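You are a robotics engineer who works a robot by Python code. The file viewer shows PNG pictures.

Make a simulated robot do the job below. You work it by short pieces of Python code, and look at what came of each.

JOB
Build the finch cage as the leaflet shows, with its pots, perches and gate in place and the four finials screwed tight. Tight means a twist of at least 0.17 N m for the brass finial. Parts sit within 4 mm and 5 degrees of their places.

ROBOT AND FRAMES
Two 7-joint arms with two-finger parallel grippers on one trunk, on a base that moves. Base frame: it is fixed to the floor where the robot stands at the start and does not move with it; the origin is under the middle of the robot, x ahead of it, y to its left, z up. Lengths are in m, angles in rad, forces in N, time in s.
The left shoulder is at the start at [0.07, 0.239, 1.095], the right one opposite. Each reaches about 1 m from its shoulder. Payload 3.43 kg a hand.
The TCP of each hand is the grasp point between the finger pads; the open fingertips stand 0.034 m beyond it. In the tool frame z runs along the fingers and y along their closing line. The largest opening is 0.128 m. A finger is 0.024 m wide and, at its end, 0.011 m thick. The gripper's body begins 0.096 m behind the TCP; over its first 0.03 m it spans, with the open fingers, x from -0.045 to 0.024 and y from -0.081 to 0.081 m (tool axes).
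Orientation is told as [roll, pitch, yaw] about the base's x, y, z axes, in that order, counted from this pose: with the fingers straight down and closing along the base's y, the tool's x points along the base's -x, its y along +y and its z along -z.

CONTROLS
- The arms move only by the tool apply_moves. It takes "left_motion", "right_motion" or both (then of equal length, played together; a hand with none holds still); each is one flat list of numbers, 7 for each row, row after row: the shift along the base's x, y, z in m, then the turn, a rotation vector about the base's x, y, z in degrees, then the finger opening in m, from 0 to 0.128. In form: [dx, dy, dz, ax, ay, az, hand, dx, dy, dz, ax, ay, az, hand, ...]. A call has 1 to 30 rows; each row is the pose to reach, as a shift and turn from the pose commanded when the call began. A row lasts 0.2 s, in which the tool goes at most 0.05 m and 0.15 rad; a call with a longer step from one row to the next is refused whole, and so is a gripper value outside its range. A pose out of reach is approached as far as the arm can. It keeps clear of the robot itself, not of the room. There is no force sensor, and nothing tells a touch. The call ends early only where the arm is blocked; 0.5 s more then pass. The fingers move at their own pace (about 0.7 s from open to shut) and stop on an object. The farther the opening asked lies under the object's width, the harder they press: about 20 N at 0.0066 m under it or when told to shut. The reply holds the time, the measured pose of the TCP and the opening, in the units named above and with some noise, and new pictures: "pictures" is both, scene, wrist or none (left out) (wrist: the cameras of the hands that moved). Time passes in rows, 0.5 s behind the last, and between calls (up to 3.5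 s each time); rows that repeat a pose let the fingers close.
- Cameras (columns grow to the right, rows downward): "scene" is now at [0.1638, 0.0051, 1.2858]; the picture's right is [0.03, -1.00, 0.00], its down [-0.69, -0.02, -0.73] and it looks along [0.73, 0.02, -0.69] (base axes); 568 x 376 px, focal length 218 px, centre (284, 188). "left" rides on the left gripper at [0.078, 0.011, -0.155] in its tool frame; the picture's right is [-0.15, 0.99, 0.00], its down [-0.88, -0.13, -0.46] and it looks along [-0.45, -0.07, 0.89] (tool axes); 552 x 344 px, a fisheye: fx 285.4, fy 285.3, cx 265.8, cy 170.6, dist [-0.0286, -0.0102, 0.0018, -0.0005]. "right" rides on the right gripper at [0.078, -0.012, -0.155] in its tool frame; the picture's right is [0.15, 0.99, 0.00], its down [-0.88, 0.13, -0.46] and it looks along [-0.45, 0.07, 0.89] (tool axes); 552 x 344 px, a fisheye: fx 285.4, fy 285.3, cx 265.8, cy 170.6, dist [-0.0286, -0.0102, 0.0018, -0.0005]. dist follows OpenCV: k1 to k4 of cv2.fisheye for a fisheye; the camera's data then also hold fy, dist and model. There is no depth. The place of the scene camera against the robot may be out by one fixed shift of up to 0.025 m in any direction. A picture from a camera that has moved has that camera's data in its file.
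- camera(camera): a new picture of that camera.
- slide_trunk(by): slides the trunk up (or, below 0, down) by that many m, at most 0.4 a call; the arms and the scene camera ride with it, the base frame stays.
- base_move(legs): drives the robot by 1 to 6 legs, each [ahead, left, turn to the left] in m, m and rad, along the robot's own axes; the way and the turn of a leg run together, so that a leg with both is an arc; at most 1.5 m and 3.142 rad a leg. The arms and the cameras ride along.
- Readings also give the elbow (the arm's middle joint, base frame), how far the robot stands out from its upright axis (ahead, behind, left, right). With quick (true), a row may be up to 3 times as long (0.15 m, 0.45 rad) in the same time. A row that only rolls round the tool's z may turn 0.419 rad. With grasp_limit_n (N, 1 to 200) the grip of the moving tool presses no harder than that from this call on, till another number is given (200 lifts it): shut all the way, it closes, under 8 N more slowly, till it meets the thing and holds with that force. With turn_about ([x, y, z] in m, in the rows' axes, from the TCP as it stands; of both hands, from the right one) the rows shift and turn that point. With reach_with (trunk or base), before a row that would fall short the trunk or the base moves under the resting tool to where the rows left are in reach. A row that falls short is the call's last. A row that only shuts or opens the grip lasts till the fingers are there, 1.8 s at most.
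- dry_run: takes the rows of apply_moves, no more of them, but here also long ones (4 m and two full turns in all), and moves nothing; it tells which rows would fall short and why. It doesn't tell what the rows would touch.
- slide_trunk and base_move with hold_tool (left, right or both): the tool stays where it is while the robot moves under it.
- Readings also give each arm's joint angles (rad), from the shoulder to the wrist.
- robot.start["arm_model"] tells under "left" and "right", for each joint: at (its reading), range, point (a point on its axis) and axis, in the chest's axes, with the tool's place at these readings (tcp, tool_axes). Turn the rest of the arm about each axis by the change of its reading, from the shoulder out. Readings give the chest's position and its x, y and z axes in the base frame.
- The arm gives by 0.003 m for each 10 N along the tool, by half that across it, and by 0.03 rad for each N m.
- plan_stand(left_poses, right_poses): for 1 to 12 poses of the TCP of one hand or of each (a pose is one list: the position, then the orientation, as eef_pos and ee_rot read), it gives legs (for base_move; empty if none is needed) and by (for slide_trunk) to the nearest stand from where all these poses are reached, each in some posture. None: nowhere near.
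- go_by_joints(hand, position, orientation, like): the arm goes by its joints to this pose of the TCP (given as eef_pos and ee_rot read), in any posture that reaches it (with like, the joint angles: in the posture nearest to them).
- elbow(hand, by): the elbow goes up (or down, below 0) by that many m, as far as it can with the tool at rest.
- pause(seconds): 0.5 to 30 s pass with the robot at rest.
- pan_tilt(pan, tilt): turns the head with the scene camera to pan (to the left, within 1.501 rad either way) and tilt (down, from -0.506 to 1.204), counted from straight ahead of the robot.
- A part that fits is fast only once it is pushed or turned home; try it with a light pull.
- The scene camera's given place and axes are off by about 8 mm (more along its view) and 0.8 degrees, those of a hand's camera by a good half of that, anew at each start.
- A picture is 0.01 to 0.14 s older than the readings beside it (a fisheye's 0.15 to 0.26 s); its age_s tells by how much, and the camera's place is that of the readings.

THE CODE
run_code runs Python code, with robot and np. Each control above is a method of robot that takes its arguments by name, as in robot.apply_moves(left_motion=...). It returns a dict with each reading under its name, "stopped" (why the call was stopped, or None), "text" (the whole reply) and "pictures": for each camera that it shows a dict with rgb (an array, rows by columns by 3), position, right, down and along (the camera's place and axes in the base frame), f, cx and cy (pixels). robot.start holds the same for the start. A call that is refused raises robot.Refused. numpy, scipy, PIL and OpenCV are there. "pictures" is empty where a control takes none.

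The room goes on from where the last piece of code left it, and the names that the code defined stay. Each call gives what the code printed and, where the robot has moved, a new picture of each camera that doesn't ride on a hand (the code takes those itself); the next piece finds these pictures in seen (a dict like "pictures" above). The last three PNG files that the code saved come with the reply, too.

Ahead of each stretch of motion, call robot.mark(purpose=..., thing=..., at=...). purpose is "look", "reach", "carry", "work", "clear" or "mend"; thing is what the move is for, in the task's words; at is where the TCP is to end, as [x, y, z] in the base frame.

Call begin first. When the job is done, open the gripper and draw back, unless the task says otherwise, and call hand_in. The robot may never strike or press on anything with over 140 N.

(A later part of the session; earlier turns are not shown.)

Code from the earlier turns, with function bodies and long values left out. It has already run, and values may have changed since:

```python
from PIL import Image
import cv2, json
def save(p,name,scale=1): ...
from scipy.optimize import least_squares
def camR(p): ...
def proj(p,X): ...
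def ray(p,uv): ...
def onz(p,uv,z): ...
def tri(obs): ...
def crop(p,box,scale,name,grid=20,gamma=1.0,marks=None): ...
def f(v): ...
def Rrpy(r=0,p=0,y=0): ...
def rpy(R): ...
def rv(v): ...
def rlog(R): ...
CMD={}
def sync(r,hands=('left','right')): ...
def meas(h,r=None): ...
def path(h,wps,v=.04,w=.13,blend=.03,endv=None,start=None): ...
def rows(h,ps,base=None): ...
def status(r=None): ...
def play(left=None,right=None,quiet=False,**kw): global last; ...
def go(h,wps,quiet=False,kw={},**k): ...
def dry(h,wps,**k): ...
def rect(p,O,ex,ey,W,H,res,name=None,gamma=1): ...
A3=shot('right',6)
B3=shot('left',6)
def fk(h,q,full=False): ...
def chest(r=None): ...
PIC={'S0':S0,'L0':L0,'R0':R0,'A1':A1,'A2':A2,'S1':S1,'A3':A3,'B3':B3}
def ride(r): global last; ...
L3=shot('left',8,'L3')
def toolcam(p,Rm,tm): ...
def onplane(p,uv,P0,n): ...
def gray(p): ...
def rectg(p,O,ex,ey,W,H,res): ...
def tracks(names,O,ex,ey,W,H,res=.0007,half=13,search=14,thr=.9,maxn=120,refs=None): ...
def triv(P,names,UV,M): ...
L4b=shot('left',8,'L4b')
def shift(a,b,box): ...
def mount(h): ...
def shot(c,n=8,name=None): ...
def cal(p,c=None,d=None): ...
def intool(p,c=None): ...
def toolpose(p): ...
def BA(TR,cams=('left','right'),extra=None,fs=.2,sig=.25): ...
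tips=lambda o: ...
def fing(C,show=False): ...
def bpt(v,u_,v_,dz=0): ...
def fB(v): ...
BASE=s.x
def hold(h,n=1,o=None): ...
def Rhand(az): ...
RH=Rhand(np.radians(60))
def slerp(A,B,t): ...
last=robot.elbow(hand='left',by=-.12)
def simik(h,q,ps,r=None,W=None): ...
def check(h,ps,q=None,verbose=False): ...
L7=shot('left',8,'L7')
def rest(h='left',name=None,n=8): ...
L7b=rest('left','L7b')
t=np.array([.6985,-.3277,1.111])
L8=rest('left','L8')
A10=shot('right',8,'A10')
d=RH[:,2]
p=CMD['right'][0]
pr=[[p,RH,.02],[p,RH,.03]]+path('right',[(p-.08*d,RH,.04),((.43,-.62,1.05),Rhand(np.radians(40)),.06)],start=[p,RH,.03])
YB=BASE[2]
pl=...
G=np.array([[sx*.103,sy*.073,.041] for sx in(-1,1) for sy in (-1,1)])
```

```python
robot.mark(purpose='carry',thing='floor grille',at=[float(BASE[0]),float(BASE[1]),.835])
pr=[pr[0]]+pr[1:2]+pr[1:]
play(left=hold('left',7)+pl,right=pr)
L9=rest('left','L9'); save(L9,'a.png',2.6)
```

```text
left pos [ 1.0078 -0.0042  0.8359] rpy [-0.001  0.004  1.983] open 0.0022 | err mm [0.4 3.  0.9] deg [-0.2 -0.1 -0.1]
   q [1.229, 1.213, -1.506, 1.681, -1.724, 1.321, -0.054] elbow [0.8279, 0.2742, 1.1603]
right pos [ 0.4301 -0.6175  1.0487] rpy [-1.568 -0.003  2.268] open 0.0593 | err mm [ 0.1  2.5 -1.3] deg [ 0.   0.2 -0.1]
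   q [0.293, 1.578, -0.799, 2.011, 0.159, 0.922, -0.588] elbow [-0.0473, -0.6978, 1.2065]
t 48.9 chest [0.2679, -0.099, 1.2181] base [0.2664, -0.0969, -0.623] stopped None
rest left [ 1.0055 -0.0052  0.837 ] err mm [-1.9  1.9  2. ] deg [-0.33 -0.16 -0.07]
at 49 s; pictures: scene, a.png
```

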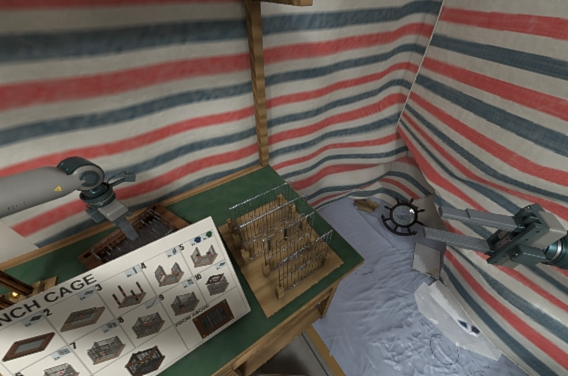

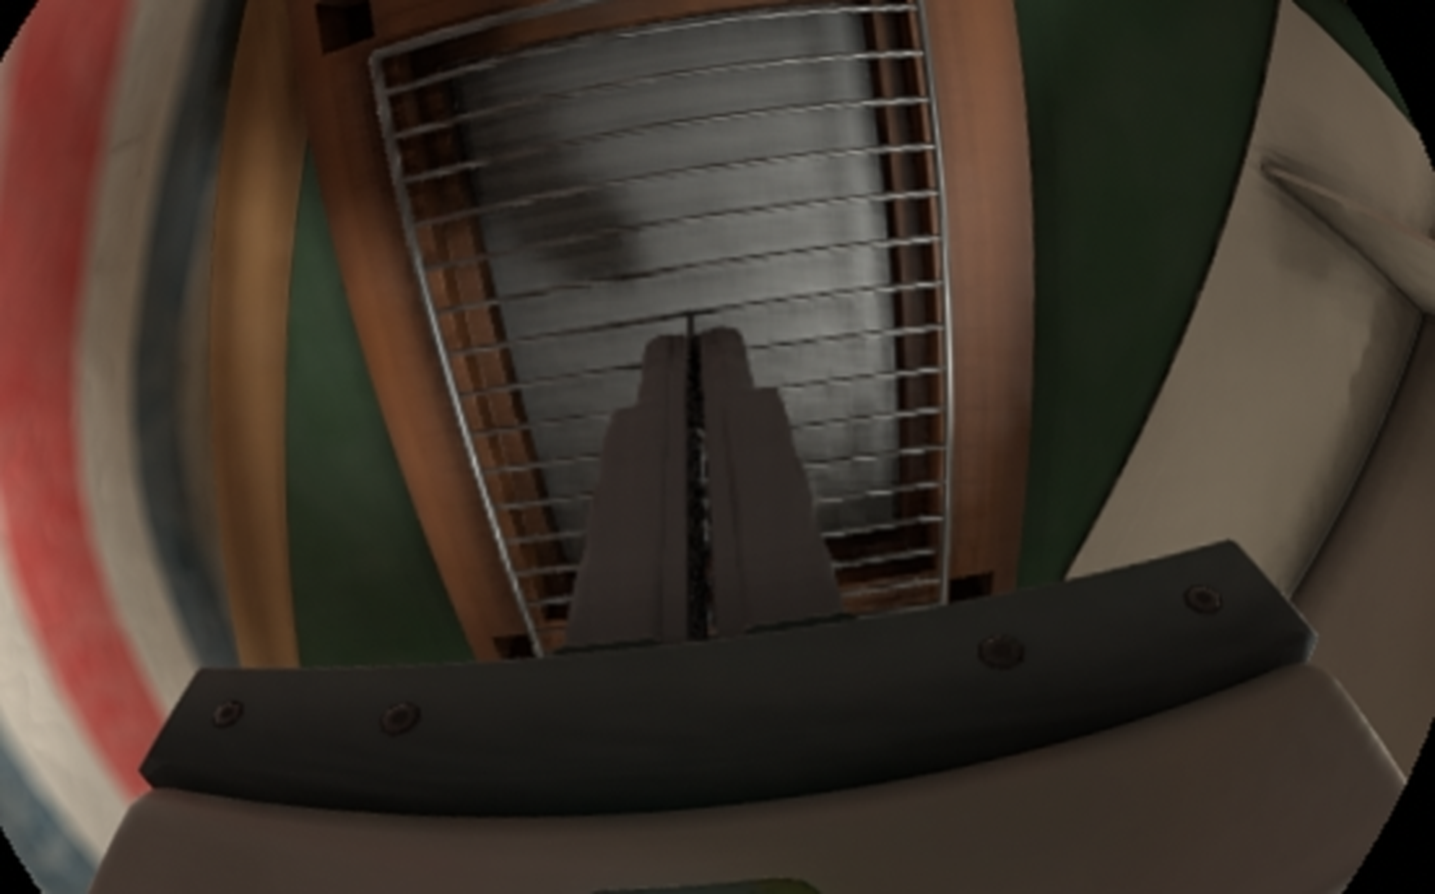

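```python
from scipy.ndimage import map_coordinates,gaussian_filter1d
def overlay(p,segs,box,scale,name,gamma=.7,dots=None,step=.004,cols=None,marks=None):
    x0,y0,x1,y1=box
    im=(p['f32'] if 'f32' in p else p['rgb'].astype(np.float32))[y0:y1,x0:x1]/255
    im=(np.clip(cv2.resize(im,None,fx=scale,fy=scale,interpolation=cv2.INTER_CUBIC),0,1)**gamma*255).astype(np.uint8).copy()
    T=lambda uv:(int(round((uv[0]-x0+.5)*scale-.5)),int(round((uv[1]-y0+.5)*scale-.5)))
    for i,sg in enumerate(segs):
        a,b=np.array(sg[0]),np.array(sg[1]); n=max(int(np.linalg.norm(b-a)/step),1)
        for uv in proj(p,a+(b-a)*np.linspace(0,1,n+1)[:,None]): cv2.circle(im,T(uv),1,cols[i] if cols else (255,0,255),-1)
    for uv in (dots if dots is not None else []): cv2.circle(im,T(uv),1,(0,255,0),-1)
    for uv in (marks if marks is not None else []): cv2.drawMarker(im,T(uv),(0,255,255),cv2.MARKER_CROSS,10,1)
    for x in range((x0//10+1)*10,x1,10):
        X=int((x-x0+.5)*scale); cv2.line(im,(X,0),(X,6),(255,255,0),1)
        if scale>=5 or x%20==0: cv2.putText(im,str(x),(X-12,18),0,0.4,(255,255,0),1)
    for y in range((y0//10+1)*10,y1,10):
        Y=int((y-y0+.5)*scale); cv2.line(im,(0,Y),(6,Y),(255,255,0),1); cv2.putText(im,str(y),(8,Y+4),0,0.4,(255,255,0),1)
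    if name: Image.fromarray(im).save(name)
    return im
def handmask(p,uv):
    """True where the picture is not covered by the hand"""
    q=intool(p); o=p.get('open',.128); ok=(uv[:,0]>3)&(uv[:,0]<548)&(uv[:,1]>2)
    top=np.interp(uv[:,0],[0,50,75,200,300,400,470,505,552],[340,290,253,250,241,226,205,240,320]) if p['cam']=='left' else np.interp(uv[:,0],[0,40,80,170,300,440,465,552],[320,260,214,228,248,254,300,340])
    ok&=uv[:,1]<top-2
    for s in (-1,1):
        for z0,z1,t in ((-.008,.0345,.0125),(-.1,-.006,.021)):
            P=np.array([[x,s*y,z] for x in (-.0125,.0125) for y in (o/2+.0005,o/2+t) for z in (z0,z1)])
            H=cv2.convexHull(proj(q,P).astype(np.float32))
            ok&=np.array([cv2.pointPolygonTest(H,(float(u),float(v)),True)<-2.5 for u,v in uv])
    return ok
def findlines(p,segs,rad=3.,step=5.,minr=2.5):
    """segs: (a,b,kind) kind 'r' wire, 'e' edge. gives (segment, t, found uv, normal, strength)"""
    img=p['f32'] if 'f32' in p else p['rgb'].astype(np.float32); img=255*(img/255)**.6
    out=[]; s=np.arange(-rad-3,rad+3.01,.25)
    for i,(a,b,k) in enumerate(segs):
        a,b=np.array(a),np.array(b); Lp=np.linalg.norm(np.diff(proj(p,a+(b-a)*np.linspace(0,1,6)[:,None]),axis=0),axis=1).sum()
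        n=max(int(Lp/step),1); ts=(np.arange(n)+.5)/n
        uv=proj(p,a+(b-a)*ts[:,None]); tg=proj(p,a+(b-a)*(ts[:,None]+1e-3))-uv; tg/=np.linalg.norm(tg,axis=1,keepdims=True); nr=tg[:,::-1]*[1,-1]
        ok=handmask(p,uv) if p['cam']!='scene' else np.ones(n,bool)
        hl=min(step,Lp/n*.7)/2
        for j in np.where(ok)[0]:
            Q=uv[j]+s[:,None,None]*nr[j]+np.linspace(-hl,hl,5)[None,:,None]*tg[j]
            pr=np.stack([map_coordinates(img[...,c],[Q[...,1],Q[...,0]],order=1,mode='nearest').mean(1) for c in range(3)],1)
            if k[0]=='e': g=gaussian_filter1d(pr,2.4,axis=0,order=1)*4
            else: g=gaussian_filter1d(pr,4.4,axis=0,order=2)*16*(1+(k[1]=='w') if len(k)>1 else 1)
            if k=='e' : r=np.linalg.norm(g,axis=1)/1.73
            elif k=='e+': r=g.mean(1)
            elif k=='e-': r=-g.mean(1)
            elif k=='r': r=np.abs(g.mean(1))
            elif k=='rb': r=-g.mean(1)
            elif k=='rd': r=g.mean(1)
            m=np.abs(s)<=rad; ii=np.where(m)[0]; im=ii[(r*np.exp(-.5*(s/(rad*1.2))**2))[ii].argmax()]
            while ii[0]<im<ii[-1] and r[im+1]>r[im]: im+=1
            while ii[0]<im<ii[-1] and r[im-1]>r[im]: im-=1
            if im in (ii[0],ii[-1]) or r[im]<minr: continue
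            dd=.5*(r[im-1]-r[im+1])/(r[im-1]-2*r[im]+r[im+1]+1e-12)
            out.append((i,ts[j],uv[j]+(s[im]+.25*dd)*nr[j],nr[j],r[im]))
    return out
def fitlines(items,v0,sig=None,rads=(3,2,1.5),fs=.35,verbose=True,extra=None,**kw):
    """items: list of (picture, fn(v)->segs). sig: prior sd of each parameter about v0"""
    v0=np.array(v0,float); v=v0.copy(); sig=np.full(len(v),1.) if sig is None else np.array(sig,float)
    for rad in rads:
        F=[]
        for p,fn in items:
            o=findlines(p,fn(v),rad,**kw)
            F.append((np.array([x[0] for x in o],int),np.array([x[1] for x in o]),np.array([x[2] for x in o]).reshape(-1,2),np.array([x[3] for x in o]).reshape(-1,2)))
        def res(w,raw=False):
            E=[]
            for (p,fn),(i,t,uv,nr) in zip(items,F):
                S=fn(w); A=np.array([x[0] for x in S]);B=np.array([x[1] for x in S])
                E.append(np.sum((proj(p,A[i]+(B[i]-A[i])*t[:,None])-uv)*nr,1))
            if raw: return E
            e=np.concatenate(E); f=fs*max(rad/1.5,1)
            return np.r_[np.sign(e)*f*np.sqrt(np.log1p((e/f)**2))/.4,(w-v0)/sig,extra(w) if extra else []]
        s=least_squares(res,v,x_scale=np.minimum(sig,.01)); v=s.x
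    E=res(v,True); sd=np.sqrt(np.diag(np.linalg.inv(s.jac.T@s.jac)))
    if verbose: print('n',[len(e) for e in E],'med',[round(float(np.median(np.abs(e))),2) if len(e) else None for e in E])
    return v,sd,[f[2] for f in F]
def rectsegs(fn,a,b,k,trim=0):
    c=[(-a/2,-b/2),(a/2,-b/2),(a/2,b/2),(-a/2,b/2)]; out=[]
    for i in range(4):
        A,B=fn(*c[i]),fn(*c[(i+1)%4]); d=(B-A)/np.linalg.norm(B-A)*trim; out.append((A+d,B-d,k))
    return out
def basesegs(v,outer=True,recess=True,holes=((1,1),(1,-1),(-1,1),(-1,-1))):
    S=[]
    if recess: S+=rectsegs(lambda a,b:bpt(v,a,b),v[6],v[7],'e',.003)
    if outer: S+=rectsegs(lambda a,b:bpt(v,a,b),v[8],v[9],'e',.004)
    for su,sv in holes: S+=rectsegs(lambda a,b:bpt(v,a+su*v[4]/2,b+sv*v[5]/2),v[10],v[10],'e',.001)
    return S
if len(BASE)==10: BASE=np.r_[BASE,.0164]
l9=cal(L9)
def grille(w):  # in the tool frame: x,y,z,rx,ry,rz,length,width
    R=rv(w[3:6]); f=lambda a,b:w[:3]+R@[a,b,0]
    S=rectsegs(f,w[6],w[7],'rb')
    S+=[(f(x,-w[7]/2),f(x,w[7]/2),'r') for x in np.linspace(-w[6]/2,w[6]/2,18)[1:-1]]
    return S
g0=np.array([0,0,.0405,0,0,0,.203,.143])
P,R=toolpose(L9)
overlay(l9,basesegs(BASE)+[(P+R@a,P+R@b) for a,b,k in grille(g0)],(100,0,420,260),4.5,'a.png',cols=[(255,0,255)]*24+[(0,255,255)]*20)
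```

```text
at 49 s; pictures: a.png
```

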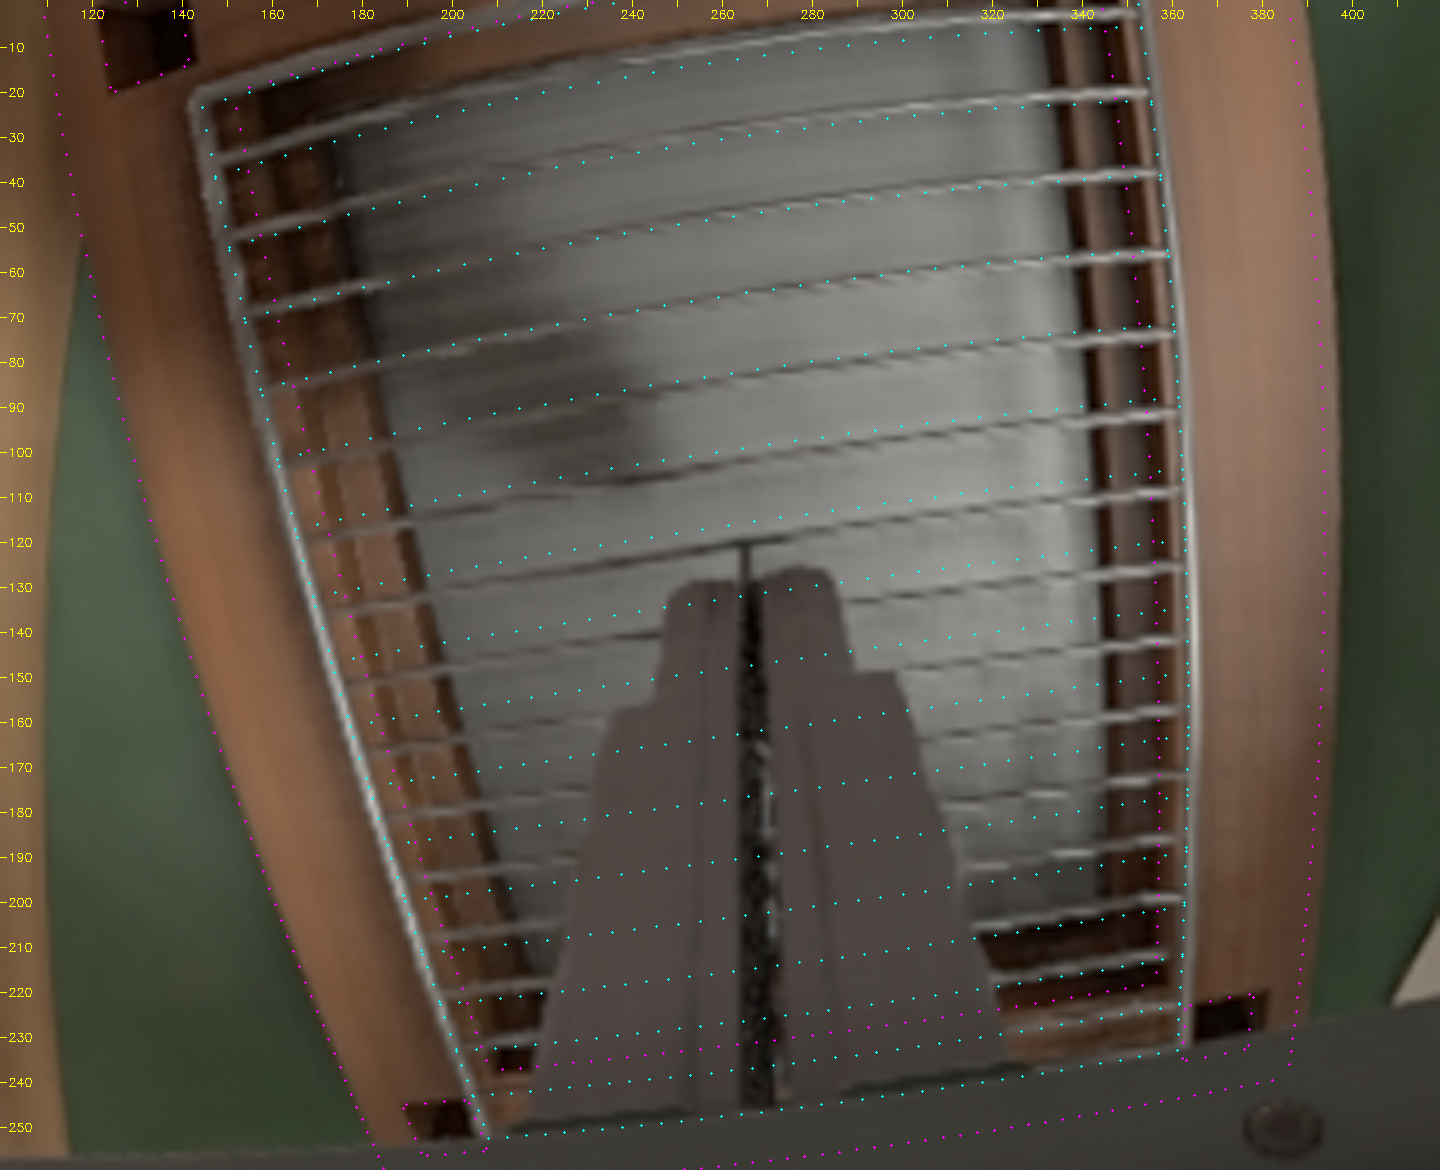

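```python
for n in ('L3','L4b','L4','L5','L6','L7','L8'): PIC[n].setdefault('open',.128)
def moved(segs,d,c):
    R=rv(d[3:6]); return [(c+d[:3]+R@(a-c),c+d[:3]+R@(b-c),k) for a,b,k in segs]
nm=['L3','L4b','L6','L8','L9']
items=[(cal(PIC[n]),(lambda v,k=k,c=cal(PIC[n])['position']:moved(basesegs(v[:11]),v[11+6*k:17+6*k],c))) for k,n in enumerate(nm)]
v,sd,dots=fitlines(items,np.r_[BASE,np.zeros(30)],np.r_[[.005,.005,.02,.005],[.002]*7,np.tile([.0006]*3+[.0012]*3,5)])
print(v[:11],np.degrees(v[2]),sd[:11]*1000,v[11:].reshape(-1,6)*1000); BASE=v[:11]
overlay(items[2][0],items[2][1](v),(20,0,150,160),7,'b.png',dots=dots[2])
B9=items[4][1](v)
def grille(w):
    R=rv(w[3:6]); f=lambda a,b:w[:3]+R@[a,b,0]
    return rectsegs(f,w[6],w[7],'rb')+[(f(x,-w[7]/2+.003),f(x,w[7]/2-.003),'r') for x in np.linspace(-w[6]/2,w[6]/2,17)[1:-1]]
gw,sd,d2=fitlines([(intool(L9),grille)],[0.001,0,.0405,0,0,0,.204,.145],[.003,.001,.001,.02,.02,.01,.003,.003]); print(gw,sd*1000)
overlay(l9,B9+[(P+R@a,P+R@b) for a,b,k in grille(gw)],(100,0,420,260),4.5,'a.png',cols=[(255,0,255)]*24+[(0,255,255)]*20,dots=dots[4])
```

```text
n [160, 151, 132, 137, 196] med [0.14, 0.14, 0.09, 0.11, 0.1]
[ 1.0059 -0.0071  0.4131  0.7754  0.1787  0.2388  0.1487  0.2076  0.2185  0.2794  0.0174] 23.667701828816515 [0.4272 0.3947 0.76   0.6434 0.3823 0.4604 0.2332 0.3274 0.3304 0.3871 0.2354] [[ 0.7058 -0.1857 -0.6992 -0.0621 -0.3313 -0.1611]
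 [ 0.0671  0.4192  0.4487  0.3303 -0.2044  0.188 ]
 [-0.1003  0.0842  0.096   0.5868  0.1407 -0.0878]
 [-0.0541 -0.312  -0.1242 -0.4494  0.0692 -0.4209]
 [-0.6415 -0.0059  0.3191 -0.153   0.0971  0.8771]]
n [449] med [0.34]
[ 0.0017  0.0006  0.0403  0.0031 -0.0059 -0.0001  0.2064  0.1444] [0.3341 0.0805 0.9111 2.0797 1.6747 0.5405 0.9796 0.6864]
at 49 s; pictures: b.png, a.png
```

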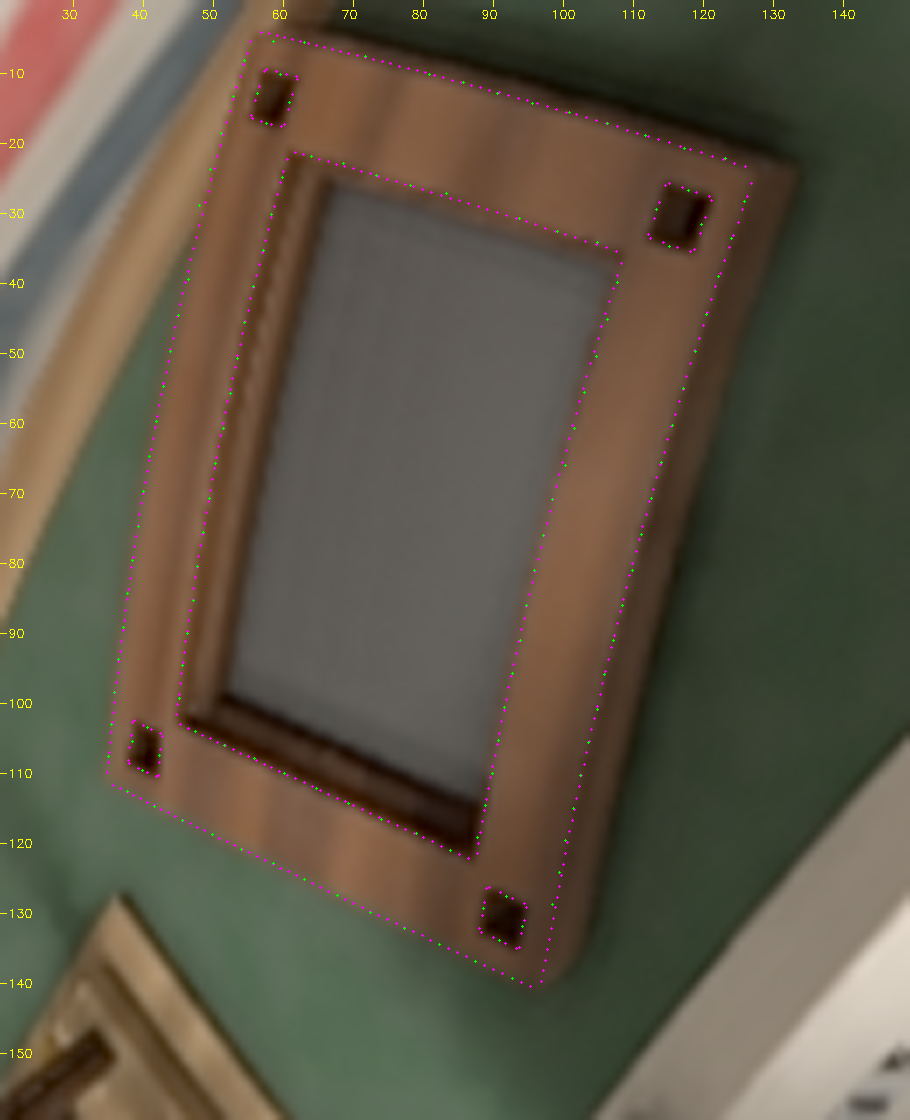

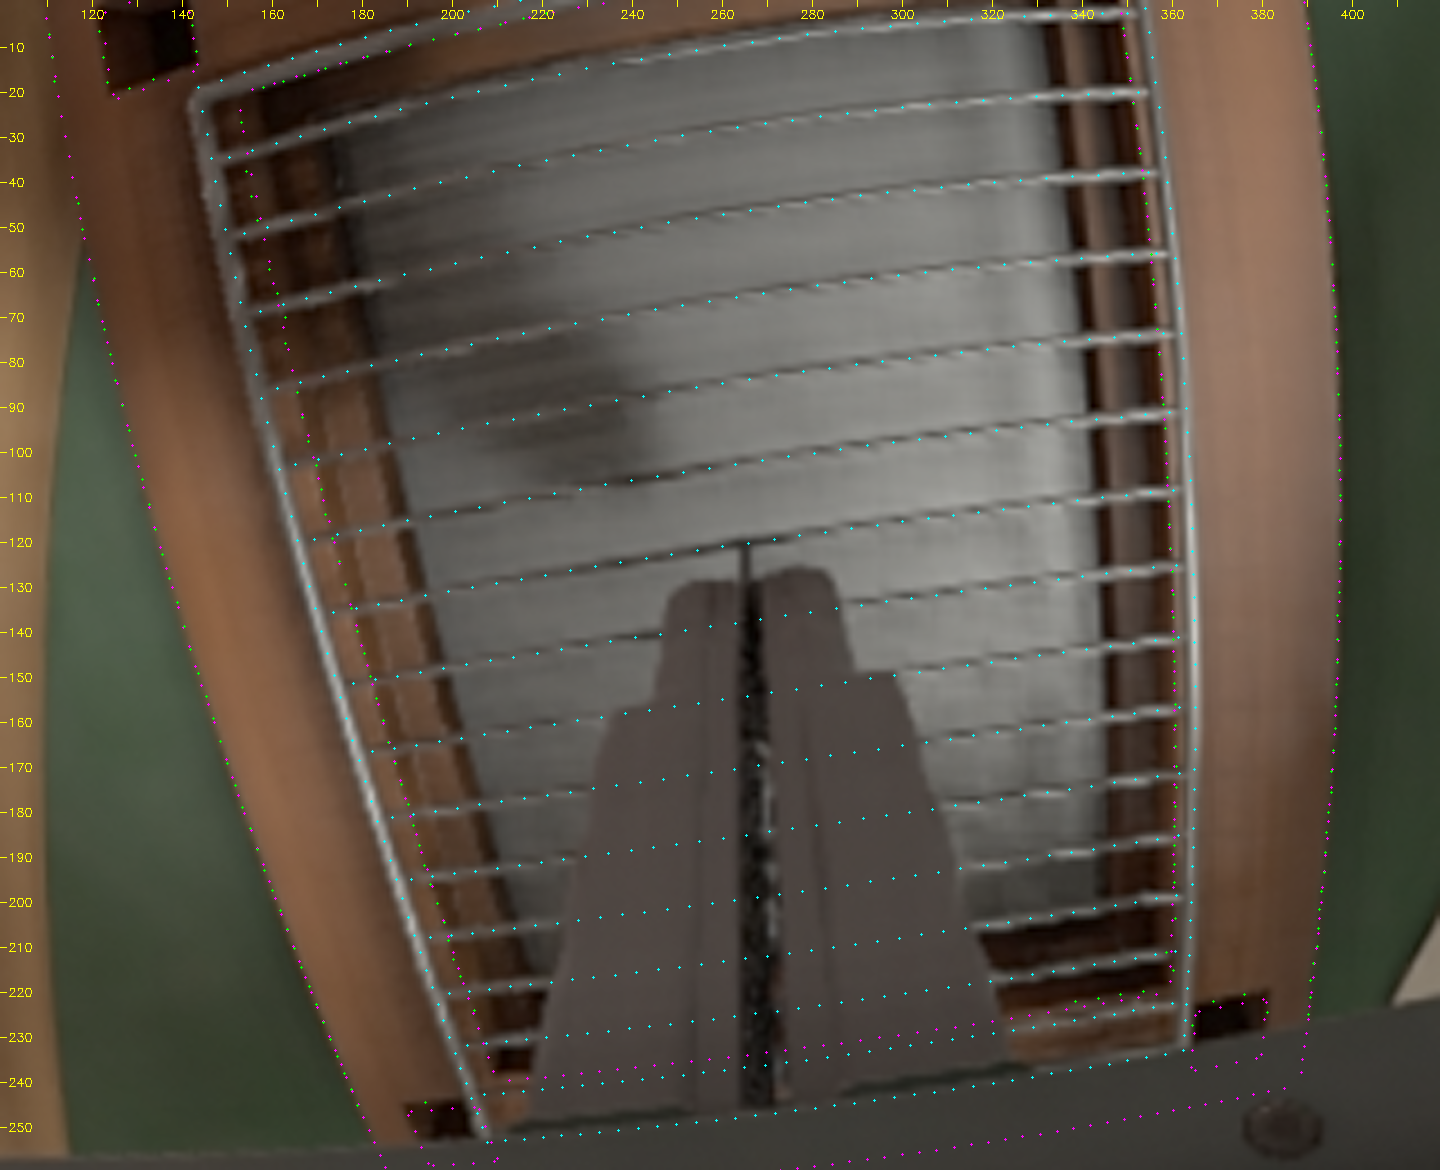

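```python
items=[(cal(PIC[n]),(lambda v,k=k,c=cal(PIC[n])['position'],n=n:moved(basesegs(v[:11],recess=(n!='L9')),v[11+6*k:17+6*k],c))) for k,n in enumerate(nm)]
v,sd,dots=fitlines(items,np.r_[BASE,np.zeros(30)],np.r_[[.005,.005,.02,.005],[.002]*7,np.tile([.0006]*3+[.0012]*3,5)])
print(v[:11],np.degrees(v[2]),v[11:].reshape(-1,6)[-1]*1000); BASE=v[:11]
def basein(p,holes=((1,1),(1,-1),(-1,1),(-1,-1)),outer=True,recess=False,extra_segs=None,sig=(.003,.003,.01,.0012),rads=(3,2,1.5),show=None):
    """base pose as this picture sees it (same dimensions)"""
    q=cal(p)
    fn=lambda w:basesegs(np.r_[w,BASE[4:]],outer=outer,recess=recess,holes=holes)+(extra_segs(np.r_[w,BASE[4:]]) if extra_segs else [])
    w,sd,d=fitlines([(q,fn)],BASE[:4],sig,rads=rads)
    print('base seen',w,'d mm/deg',np.round((w-BASE[:4])*[1e3,1e3,57.3,1e3],2),'sd',np.round(sd*[1e3,1e3,57.3,1e3],2))
    if show: overlay(q,fn(w),show[0],show[1],show[2],dots=d[0])
    return np.r_[w,BASE[4:]]
def tobase(b,X): return rv([0,0,-b[2]])@(np.array(X)-bpt(b,0,0))
b9=basein(L9)
P,R=toolpose(L9); gc=P+R@gw[:3]; Rg=R@rv(gw[3:6])
print('grille centre in base axes mm',tobase(b9,gc)*1000,'yaw err',np.degrees(np.arctan2(Rg[1,0],Rg[0,0])-b9[2]+np.pi/2),'tilt',np.degrees(Rg[2,:2]))
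print('tool',P,CMD['left'][0],last['left_eef_pos'])
```

```text
n [160, 150, 132, 139, 103] med [0.12, 0.12, 0.09, 0.1, 0.08]
[ 1.0062 -0.0076  0.4131  0.7753  0.1789  0.2383  0.1484  0.2079  0.2188  0.2794  0.0175] 23.667096709943557 [-0.2251 -0.7229  0.0952 -0.9193  0.3368  0.3947]
n [103] med [0.08]
base seen [ 1.0058 -0.0086  0.4137  0.7753] d mm/deg [-0.33 -1.02  0.03  0.04] sd [0.09 0.18 0.04 0.09]
grille centre in base axes mm [ 0.4757  1.2666 21.3589] yaw err -0.07433743027627125 tilt [ 0.0266 -0.1909]
tool [ 1.0055 -0.0052  0.837 ] [ 1.0074 -0.0072  0.835 ] [1.0078, -0.0042, 0.8359]
at 49 s; pictures: none, as the robot has not moved
```

```python
def step(h,d,n=None,dR=None,o=None,v=.008,quiet=True,**kw):
    c=CMD[h]; d=np.array(d,float); n=n or max(1,int(np.ceil(np.linalg.norm(d)/v)))
    dR=np.zeros(3) if dR is None else np.array(dR,float)
    ps=[[c[0]+d*t,rv(dR*t)@c[1],c[2] if o is None else o] for t in (np.arange(n)+1)/n]
    r=play(**{h:ps},quiet=quiet,**kw)
    p,R=meas(h); print('step ->',p,'err mm',np.round((p-CMD[h][0])*1000,1),'deg',np.round(np.degrees(rlog(R@CMD[h][1].T)),2),'open',r[h+'_opening'],'elbow',r[h+'_elbow'])
    return r
def bdir(u,v,z=0): return rv([0,0,BASE[2]])@np.array([u,v,z],float)
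step('left',bdir(-.0005,-.0013,-.017))
def gril(name):
    p=rest('left',name); b=basein(p)
    g,sd,d2=fitlines([(intool(p),lambda w:grille(np.r_[w,gw[6:]]))],gw[:6],[.002,.002,.002,.03,.03,.02]); print('in hand',g)
    P,R=toolpose(p); Rg=R@rv(g[3:6]); e=tobase(b,P+R@g[:3])
    print('grille centre in base axes mm',e*1000,'yaw err',np.degrees(np.arctan2(Rg[1,0],Rg[0,0])-b[2]+np.pi/2),'tilt',np.degrees(Rg[2,:2]))
    crop(p,(100,0,420,260),4.5,'a.png',gamma=.7); return e
e=gril('L10')
```

```text
step -> [ 1.0058 -0.0062  0.8199] err mm [-1.7  2.4  1.9] deg [-0.19 -0.14 -0.07] open 0.0022 elbow [0.8311, 0.2684, 1.1532]
rest left [ 1.0054 -0.0075  0.8187] err mm [-2.1  1.1  0.7] deg [-0.33 -0.29 -0.11]
n [96] med [0.08]
base seen [ 1.0071 -0.0088  0.4125  0.7713] d mm/deg [ 0.91 -1.26 -0.03 -4.03] sd [0.09 0.19 0.04 0.08]
n [440] med [0.35]
in hand [ 0.0018  0.0005  0.0407  0.0011 -0.0056 -0.0002]
grille centre in base axes mm [-1.4201 -0.1725  6.7688] yaw err -0.04620694407479194 tilt [ 0.0983 -0.1932]
at 50 s; pictures: scene, a.png
```

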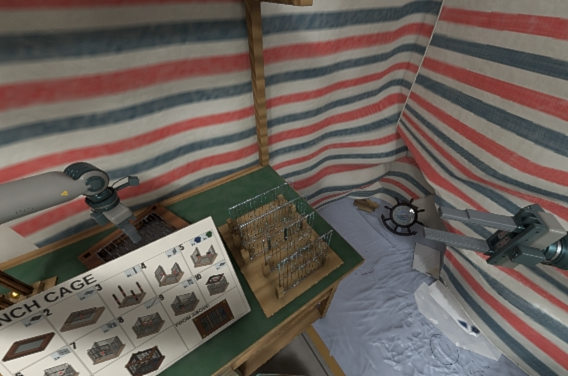

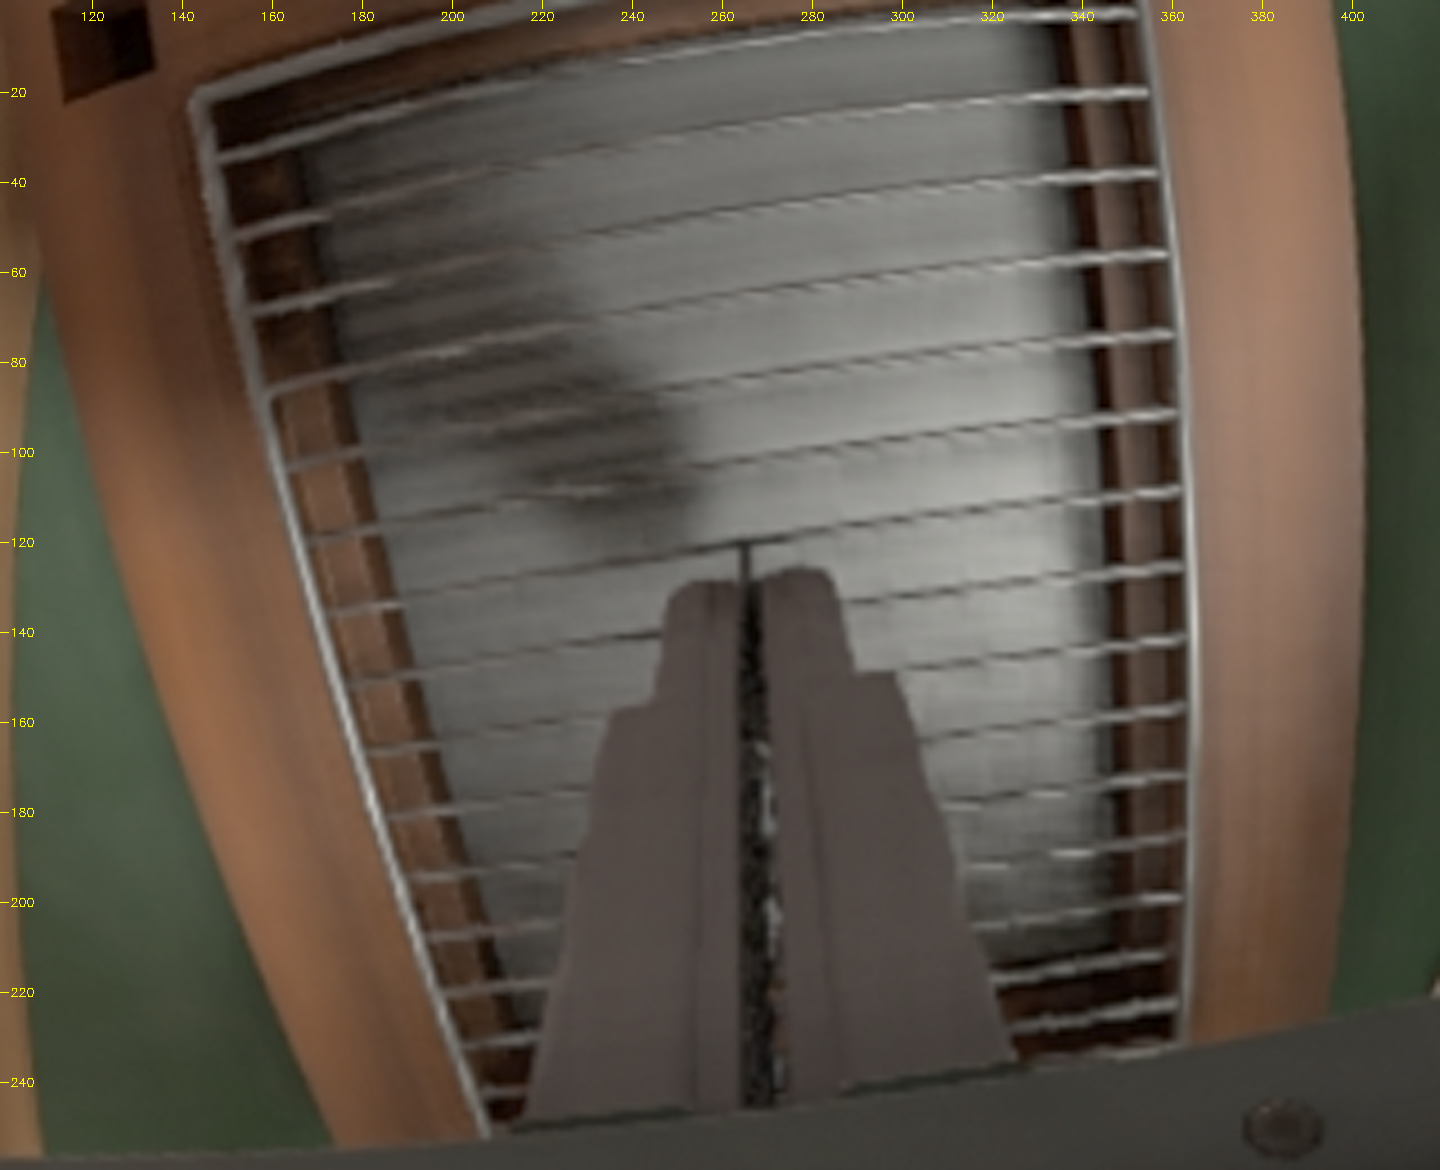

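```python
e=gril('L11'); print(PIC['L10']['age_s'],PIC['L11']['age_s'])
```

```text
rest left [ 1.0054 -0.0075  0.8187] err mm [-2.1  1.1  0.7] deg [-0.33 -0.29 -0.11]
n [96] med [0.07]
base seen [ 1.0071 -0.0088  0.4125  0.7713] d mm/deg [ 0.9  -1.25 -0.03 -4.02] sd [0.09 0.19 0.04 0.08]
n [443] med [0.35]
in hand [ 0.0018  0.0005  0.0407  0.0011 -0.0057 -0.0003]
grille centre in base axes mm [-1.4242 -0.1746  6.7636] yaw err -0.041075703466584845 tilt [ 0.0933 -0.1959]
0.259 0.259
at 50 s; pictures: a.png
```

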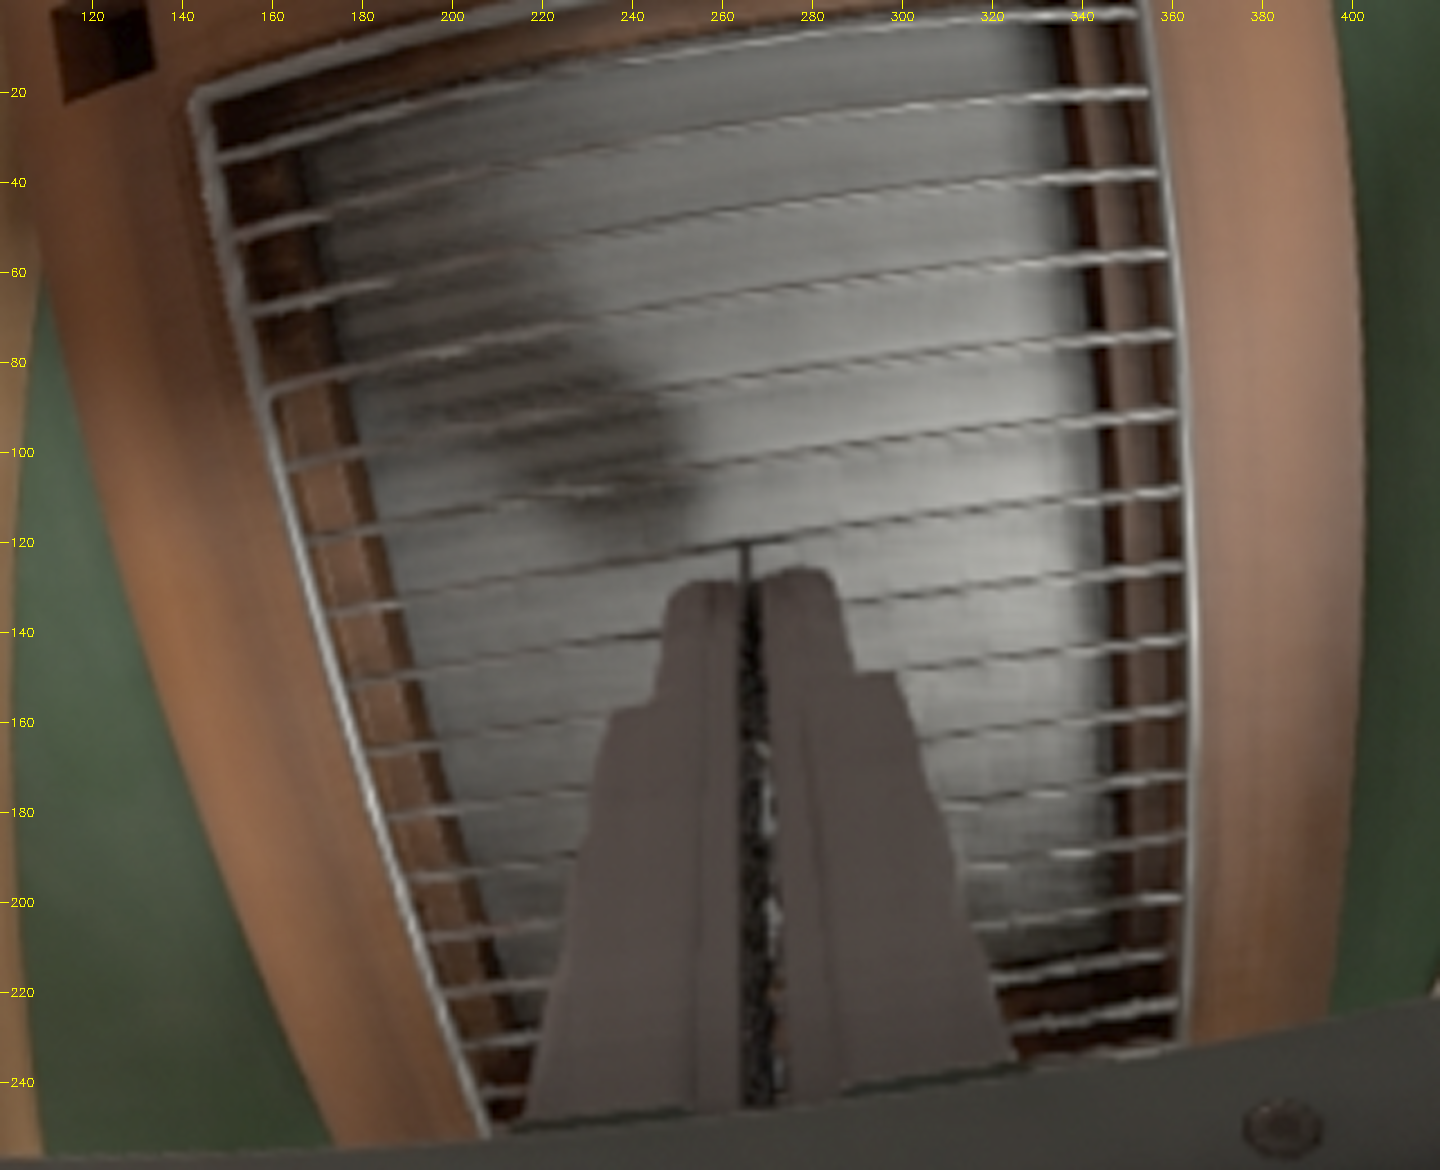

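```python
print(last['time'])
def step(h,d,n=None,dR=None,o=None,v=.008,tail=True,**kw):
    c=CMD[h]; d=np.array(d,float); n=n or max(1,int(np.ceil(np.linalg.norm(d)/v)))
    dR=np.zeros(3) if dR is None else np.array(dR,float)
    ts=list((np.arange(n)+1)/n)
    if tail: ts=[t*(1-.04/n) for t in ts]+[1.]
    ps=[[c[0]+d*t,rv(dR*t)@c[1],c[2] if o is None else o] for t in ts]
    r=play(**{h:ps},quiet=True,**kw)
    p,R=meas(h); print('step ->',p,'err mm',np.round((p-CMD[h][0])*1000,1),'deg',np.round(np.degrees(rlog(R@CMD[h][1].T)),2),'open',r[h+'_opening'],'elbow',r[h+'_elbow'],'t',r['time'])
    return r
c=CMD['left']; p1=c[0]+bdir(.0013,.0002,-.002)
play(left=[[p1,c[1],0.]]+[[p1+[0,0,-z],c[1],0.] for z in (.003,.006,.009,.0098,.01)],quiet=True); print(last['time'],last['left_eef_pos'],CMD['left'][0])
e=gril('L12')
```

```text
49.9
51.1 [1.0094, -0.0059, 0.8063] [ 1.0086 -0.0078  0.806 ]
rest left [ 1.0082 -0.0059  0.806 ] err mm [-0.4  2.  -0. ] deg [-0.16 -0.15 -0.14]
n [92] med [0.07]
base seen [ 1.0076 -0.0066  0.4116  0.7732] d mm/deg [ 1.48  0.96 -0.08 -2.11] sd [0.09 0.19 0.04 0.07]
n [435] med [0.35]
in hand [ 0.0017  0.0008  0.0411  0.008  -0.0075  0.0006]
grille centre in base axes mm [ 0.1026 -1.4045 -8.3049] yaw err -0.07251566724681487 tilt [-0.225  -0.5288]
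at 51 s; pictures: scene, a.png
```

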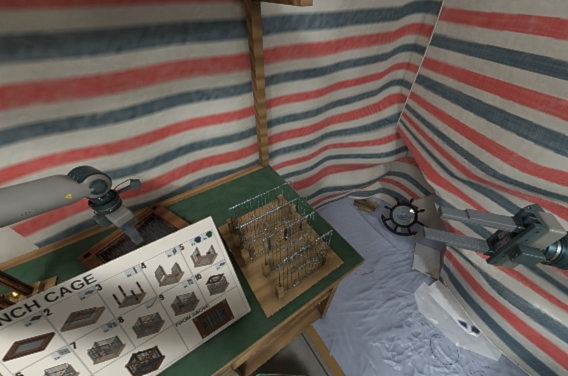

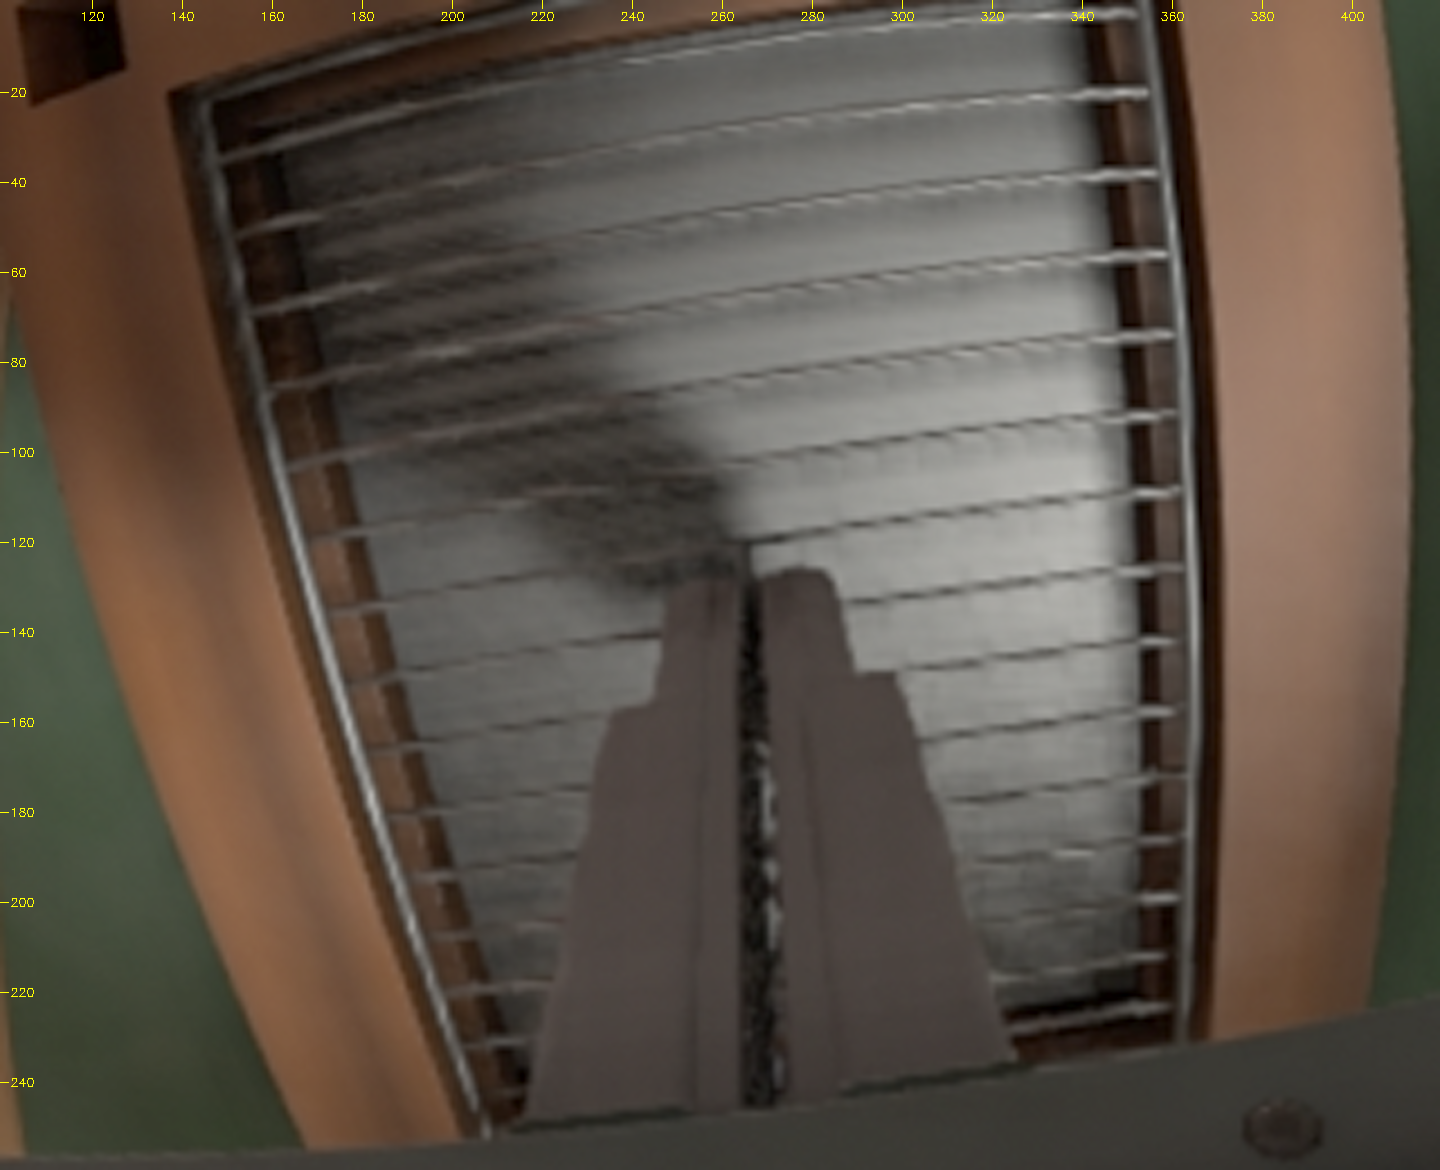

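```python
BASE[3]=.7733; BASE[4:10]*=1.004
step('left',bdir(0,.0005,-.005),n=2); e=gril('L13')
```

```text
step -> [ 1.0087 -0.0061  0.8057] err mm [0.3 1.3 4.7] deg [-0.09 -0.23 -0.13] open 0.0024 elbow [0.8289, 0.263, 1.1439] t 51.9
rest left [ 1.0072 -0.007   0.8055] err mm [-1.2  0.4  4.5] deg [-0.1  -0.17 -0.08]
n [93] med [0.07]
base seen [ 1.0068 -0.0073  0.4127  0.7741] d mm/deg [ 0.63  0.28 -0.02  0.82] sd [0.09 0.19 0.04 0.07]
n [439] med [0.34]
in hand [ 0.0018  0.0006  0.0412  0.0005 -0.0095 -0.0008]
grille centre in base axes mm [-0.0042 -1.8016 -9.8863] yaw err 0.006215733417520744 tilt [-0.3847 -0.1494]
at 52 s; pictures: scene, a.png
```

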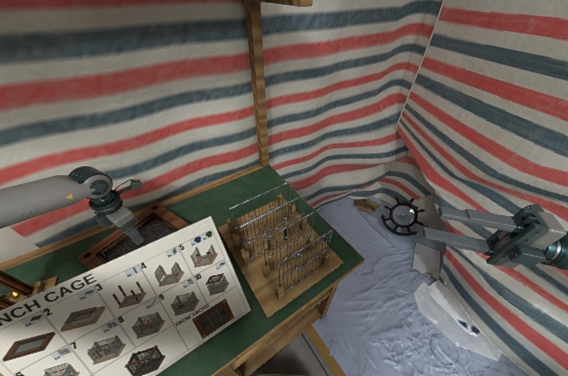

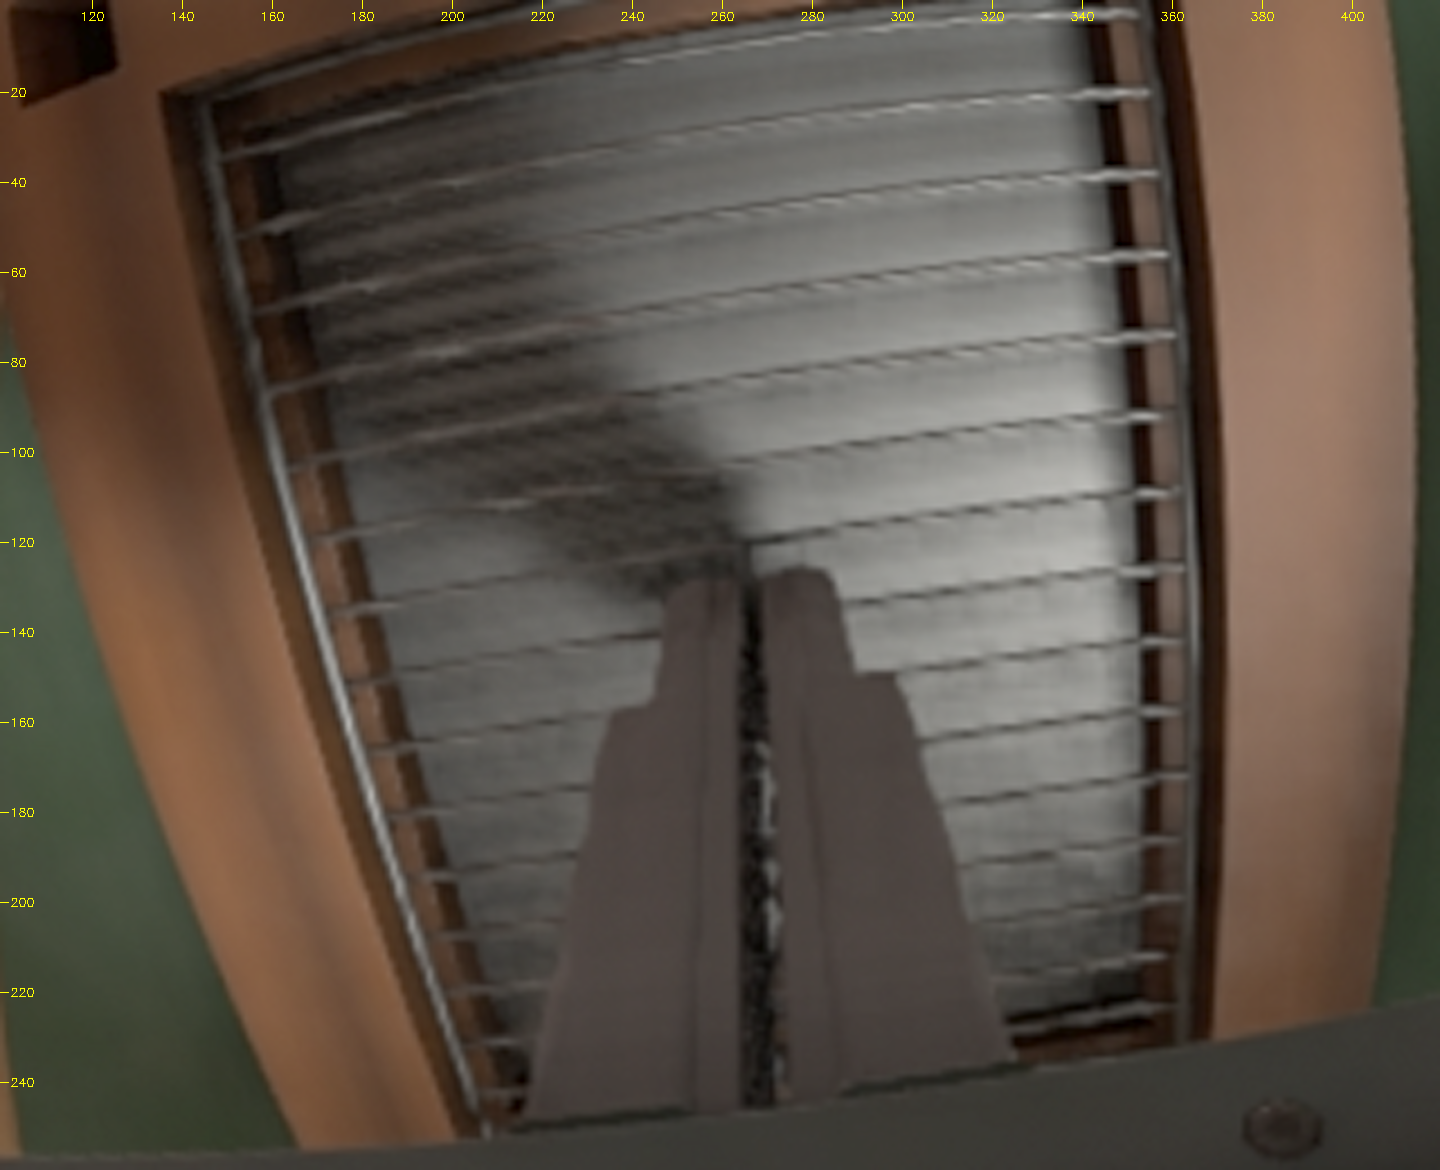

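```python
for y0 in (-.3,-.15,0,.15):
    sc=[]
    for x in np.arange(1.18,1.34,.005):
        ims=[]
        for n in ('S2','S3','S4','A3'):
            q=cal(PIC[n]); im=rect(q,(x,y0,1.2),(0,-1,0),(0,0,-1),.06,.25,.003).astype(float); ims.append(im[...,0]-im[...,2])
        a=ims[0]-ims[0].mean();b=ims[3]-ims[3].mean();c=ims[2]-ims[2].mean()
        sc.append((x,(a*b).sum()/np.sqrt((a*a).sum()*(b*b).sum()),(a*c).sum()/np.sqrt((a*a).sum()*(c*c).sum())))
    sc=np.array(sc); print(y0,sc[sc[:,1].argmax()],sc[sc[:,2].argmax()])
l3,l4,b3,a3=cal(L3),cal(L4b),cal(B3),cal(A3)
crop(L4b,(340,0,510,230),6,'a.png',gamma=.6,grid=10)
```

```text
-0.3 [1.18   0.8727 0.915 ] [1.25   0.6435 0.9992]
-0.15 [1.34   0.8746 0.9325] [1.225  0.5819 0.9986]
0 [1.285  0.9806 0.9327] [1.225  0.9774 0.9903]
0.15 [1.34   0.9817 0.8097] [1.235  0.9769 0.8309]
at 52 s; pictures: a.png
```

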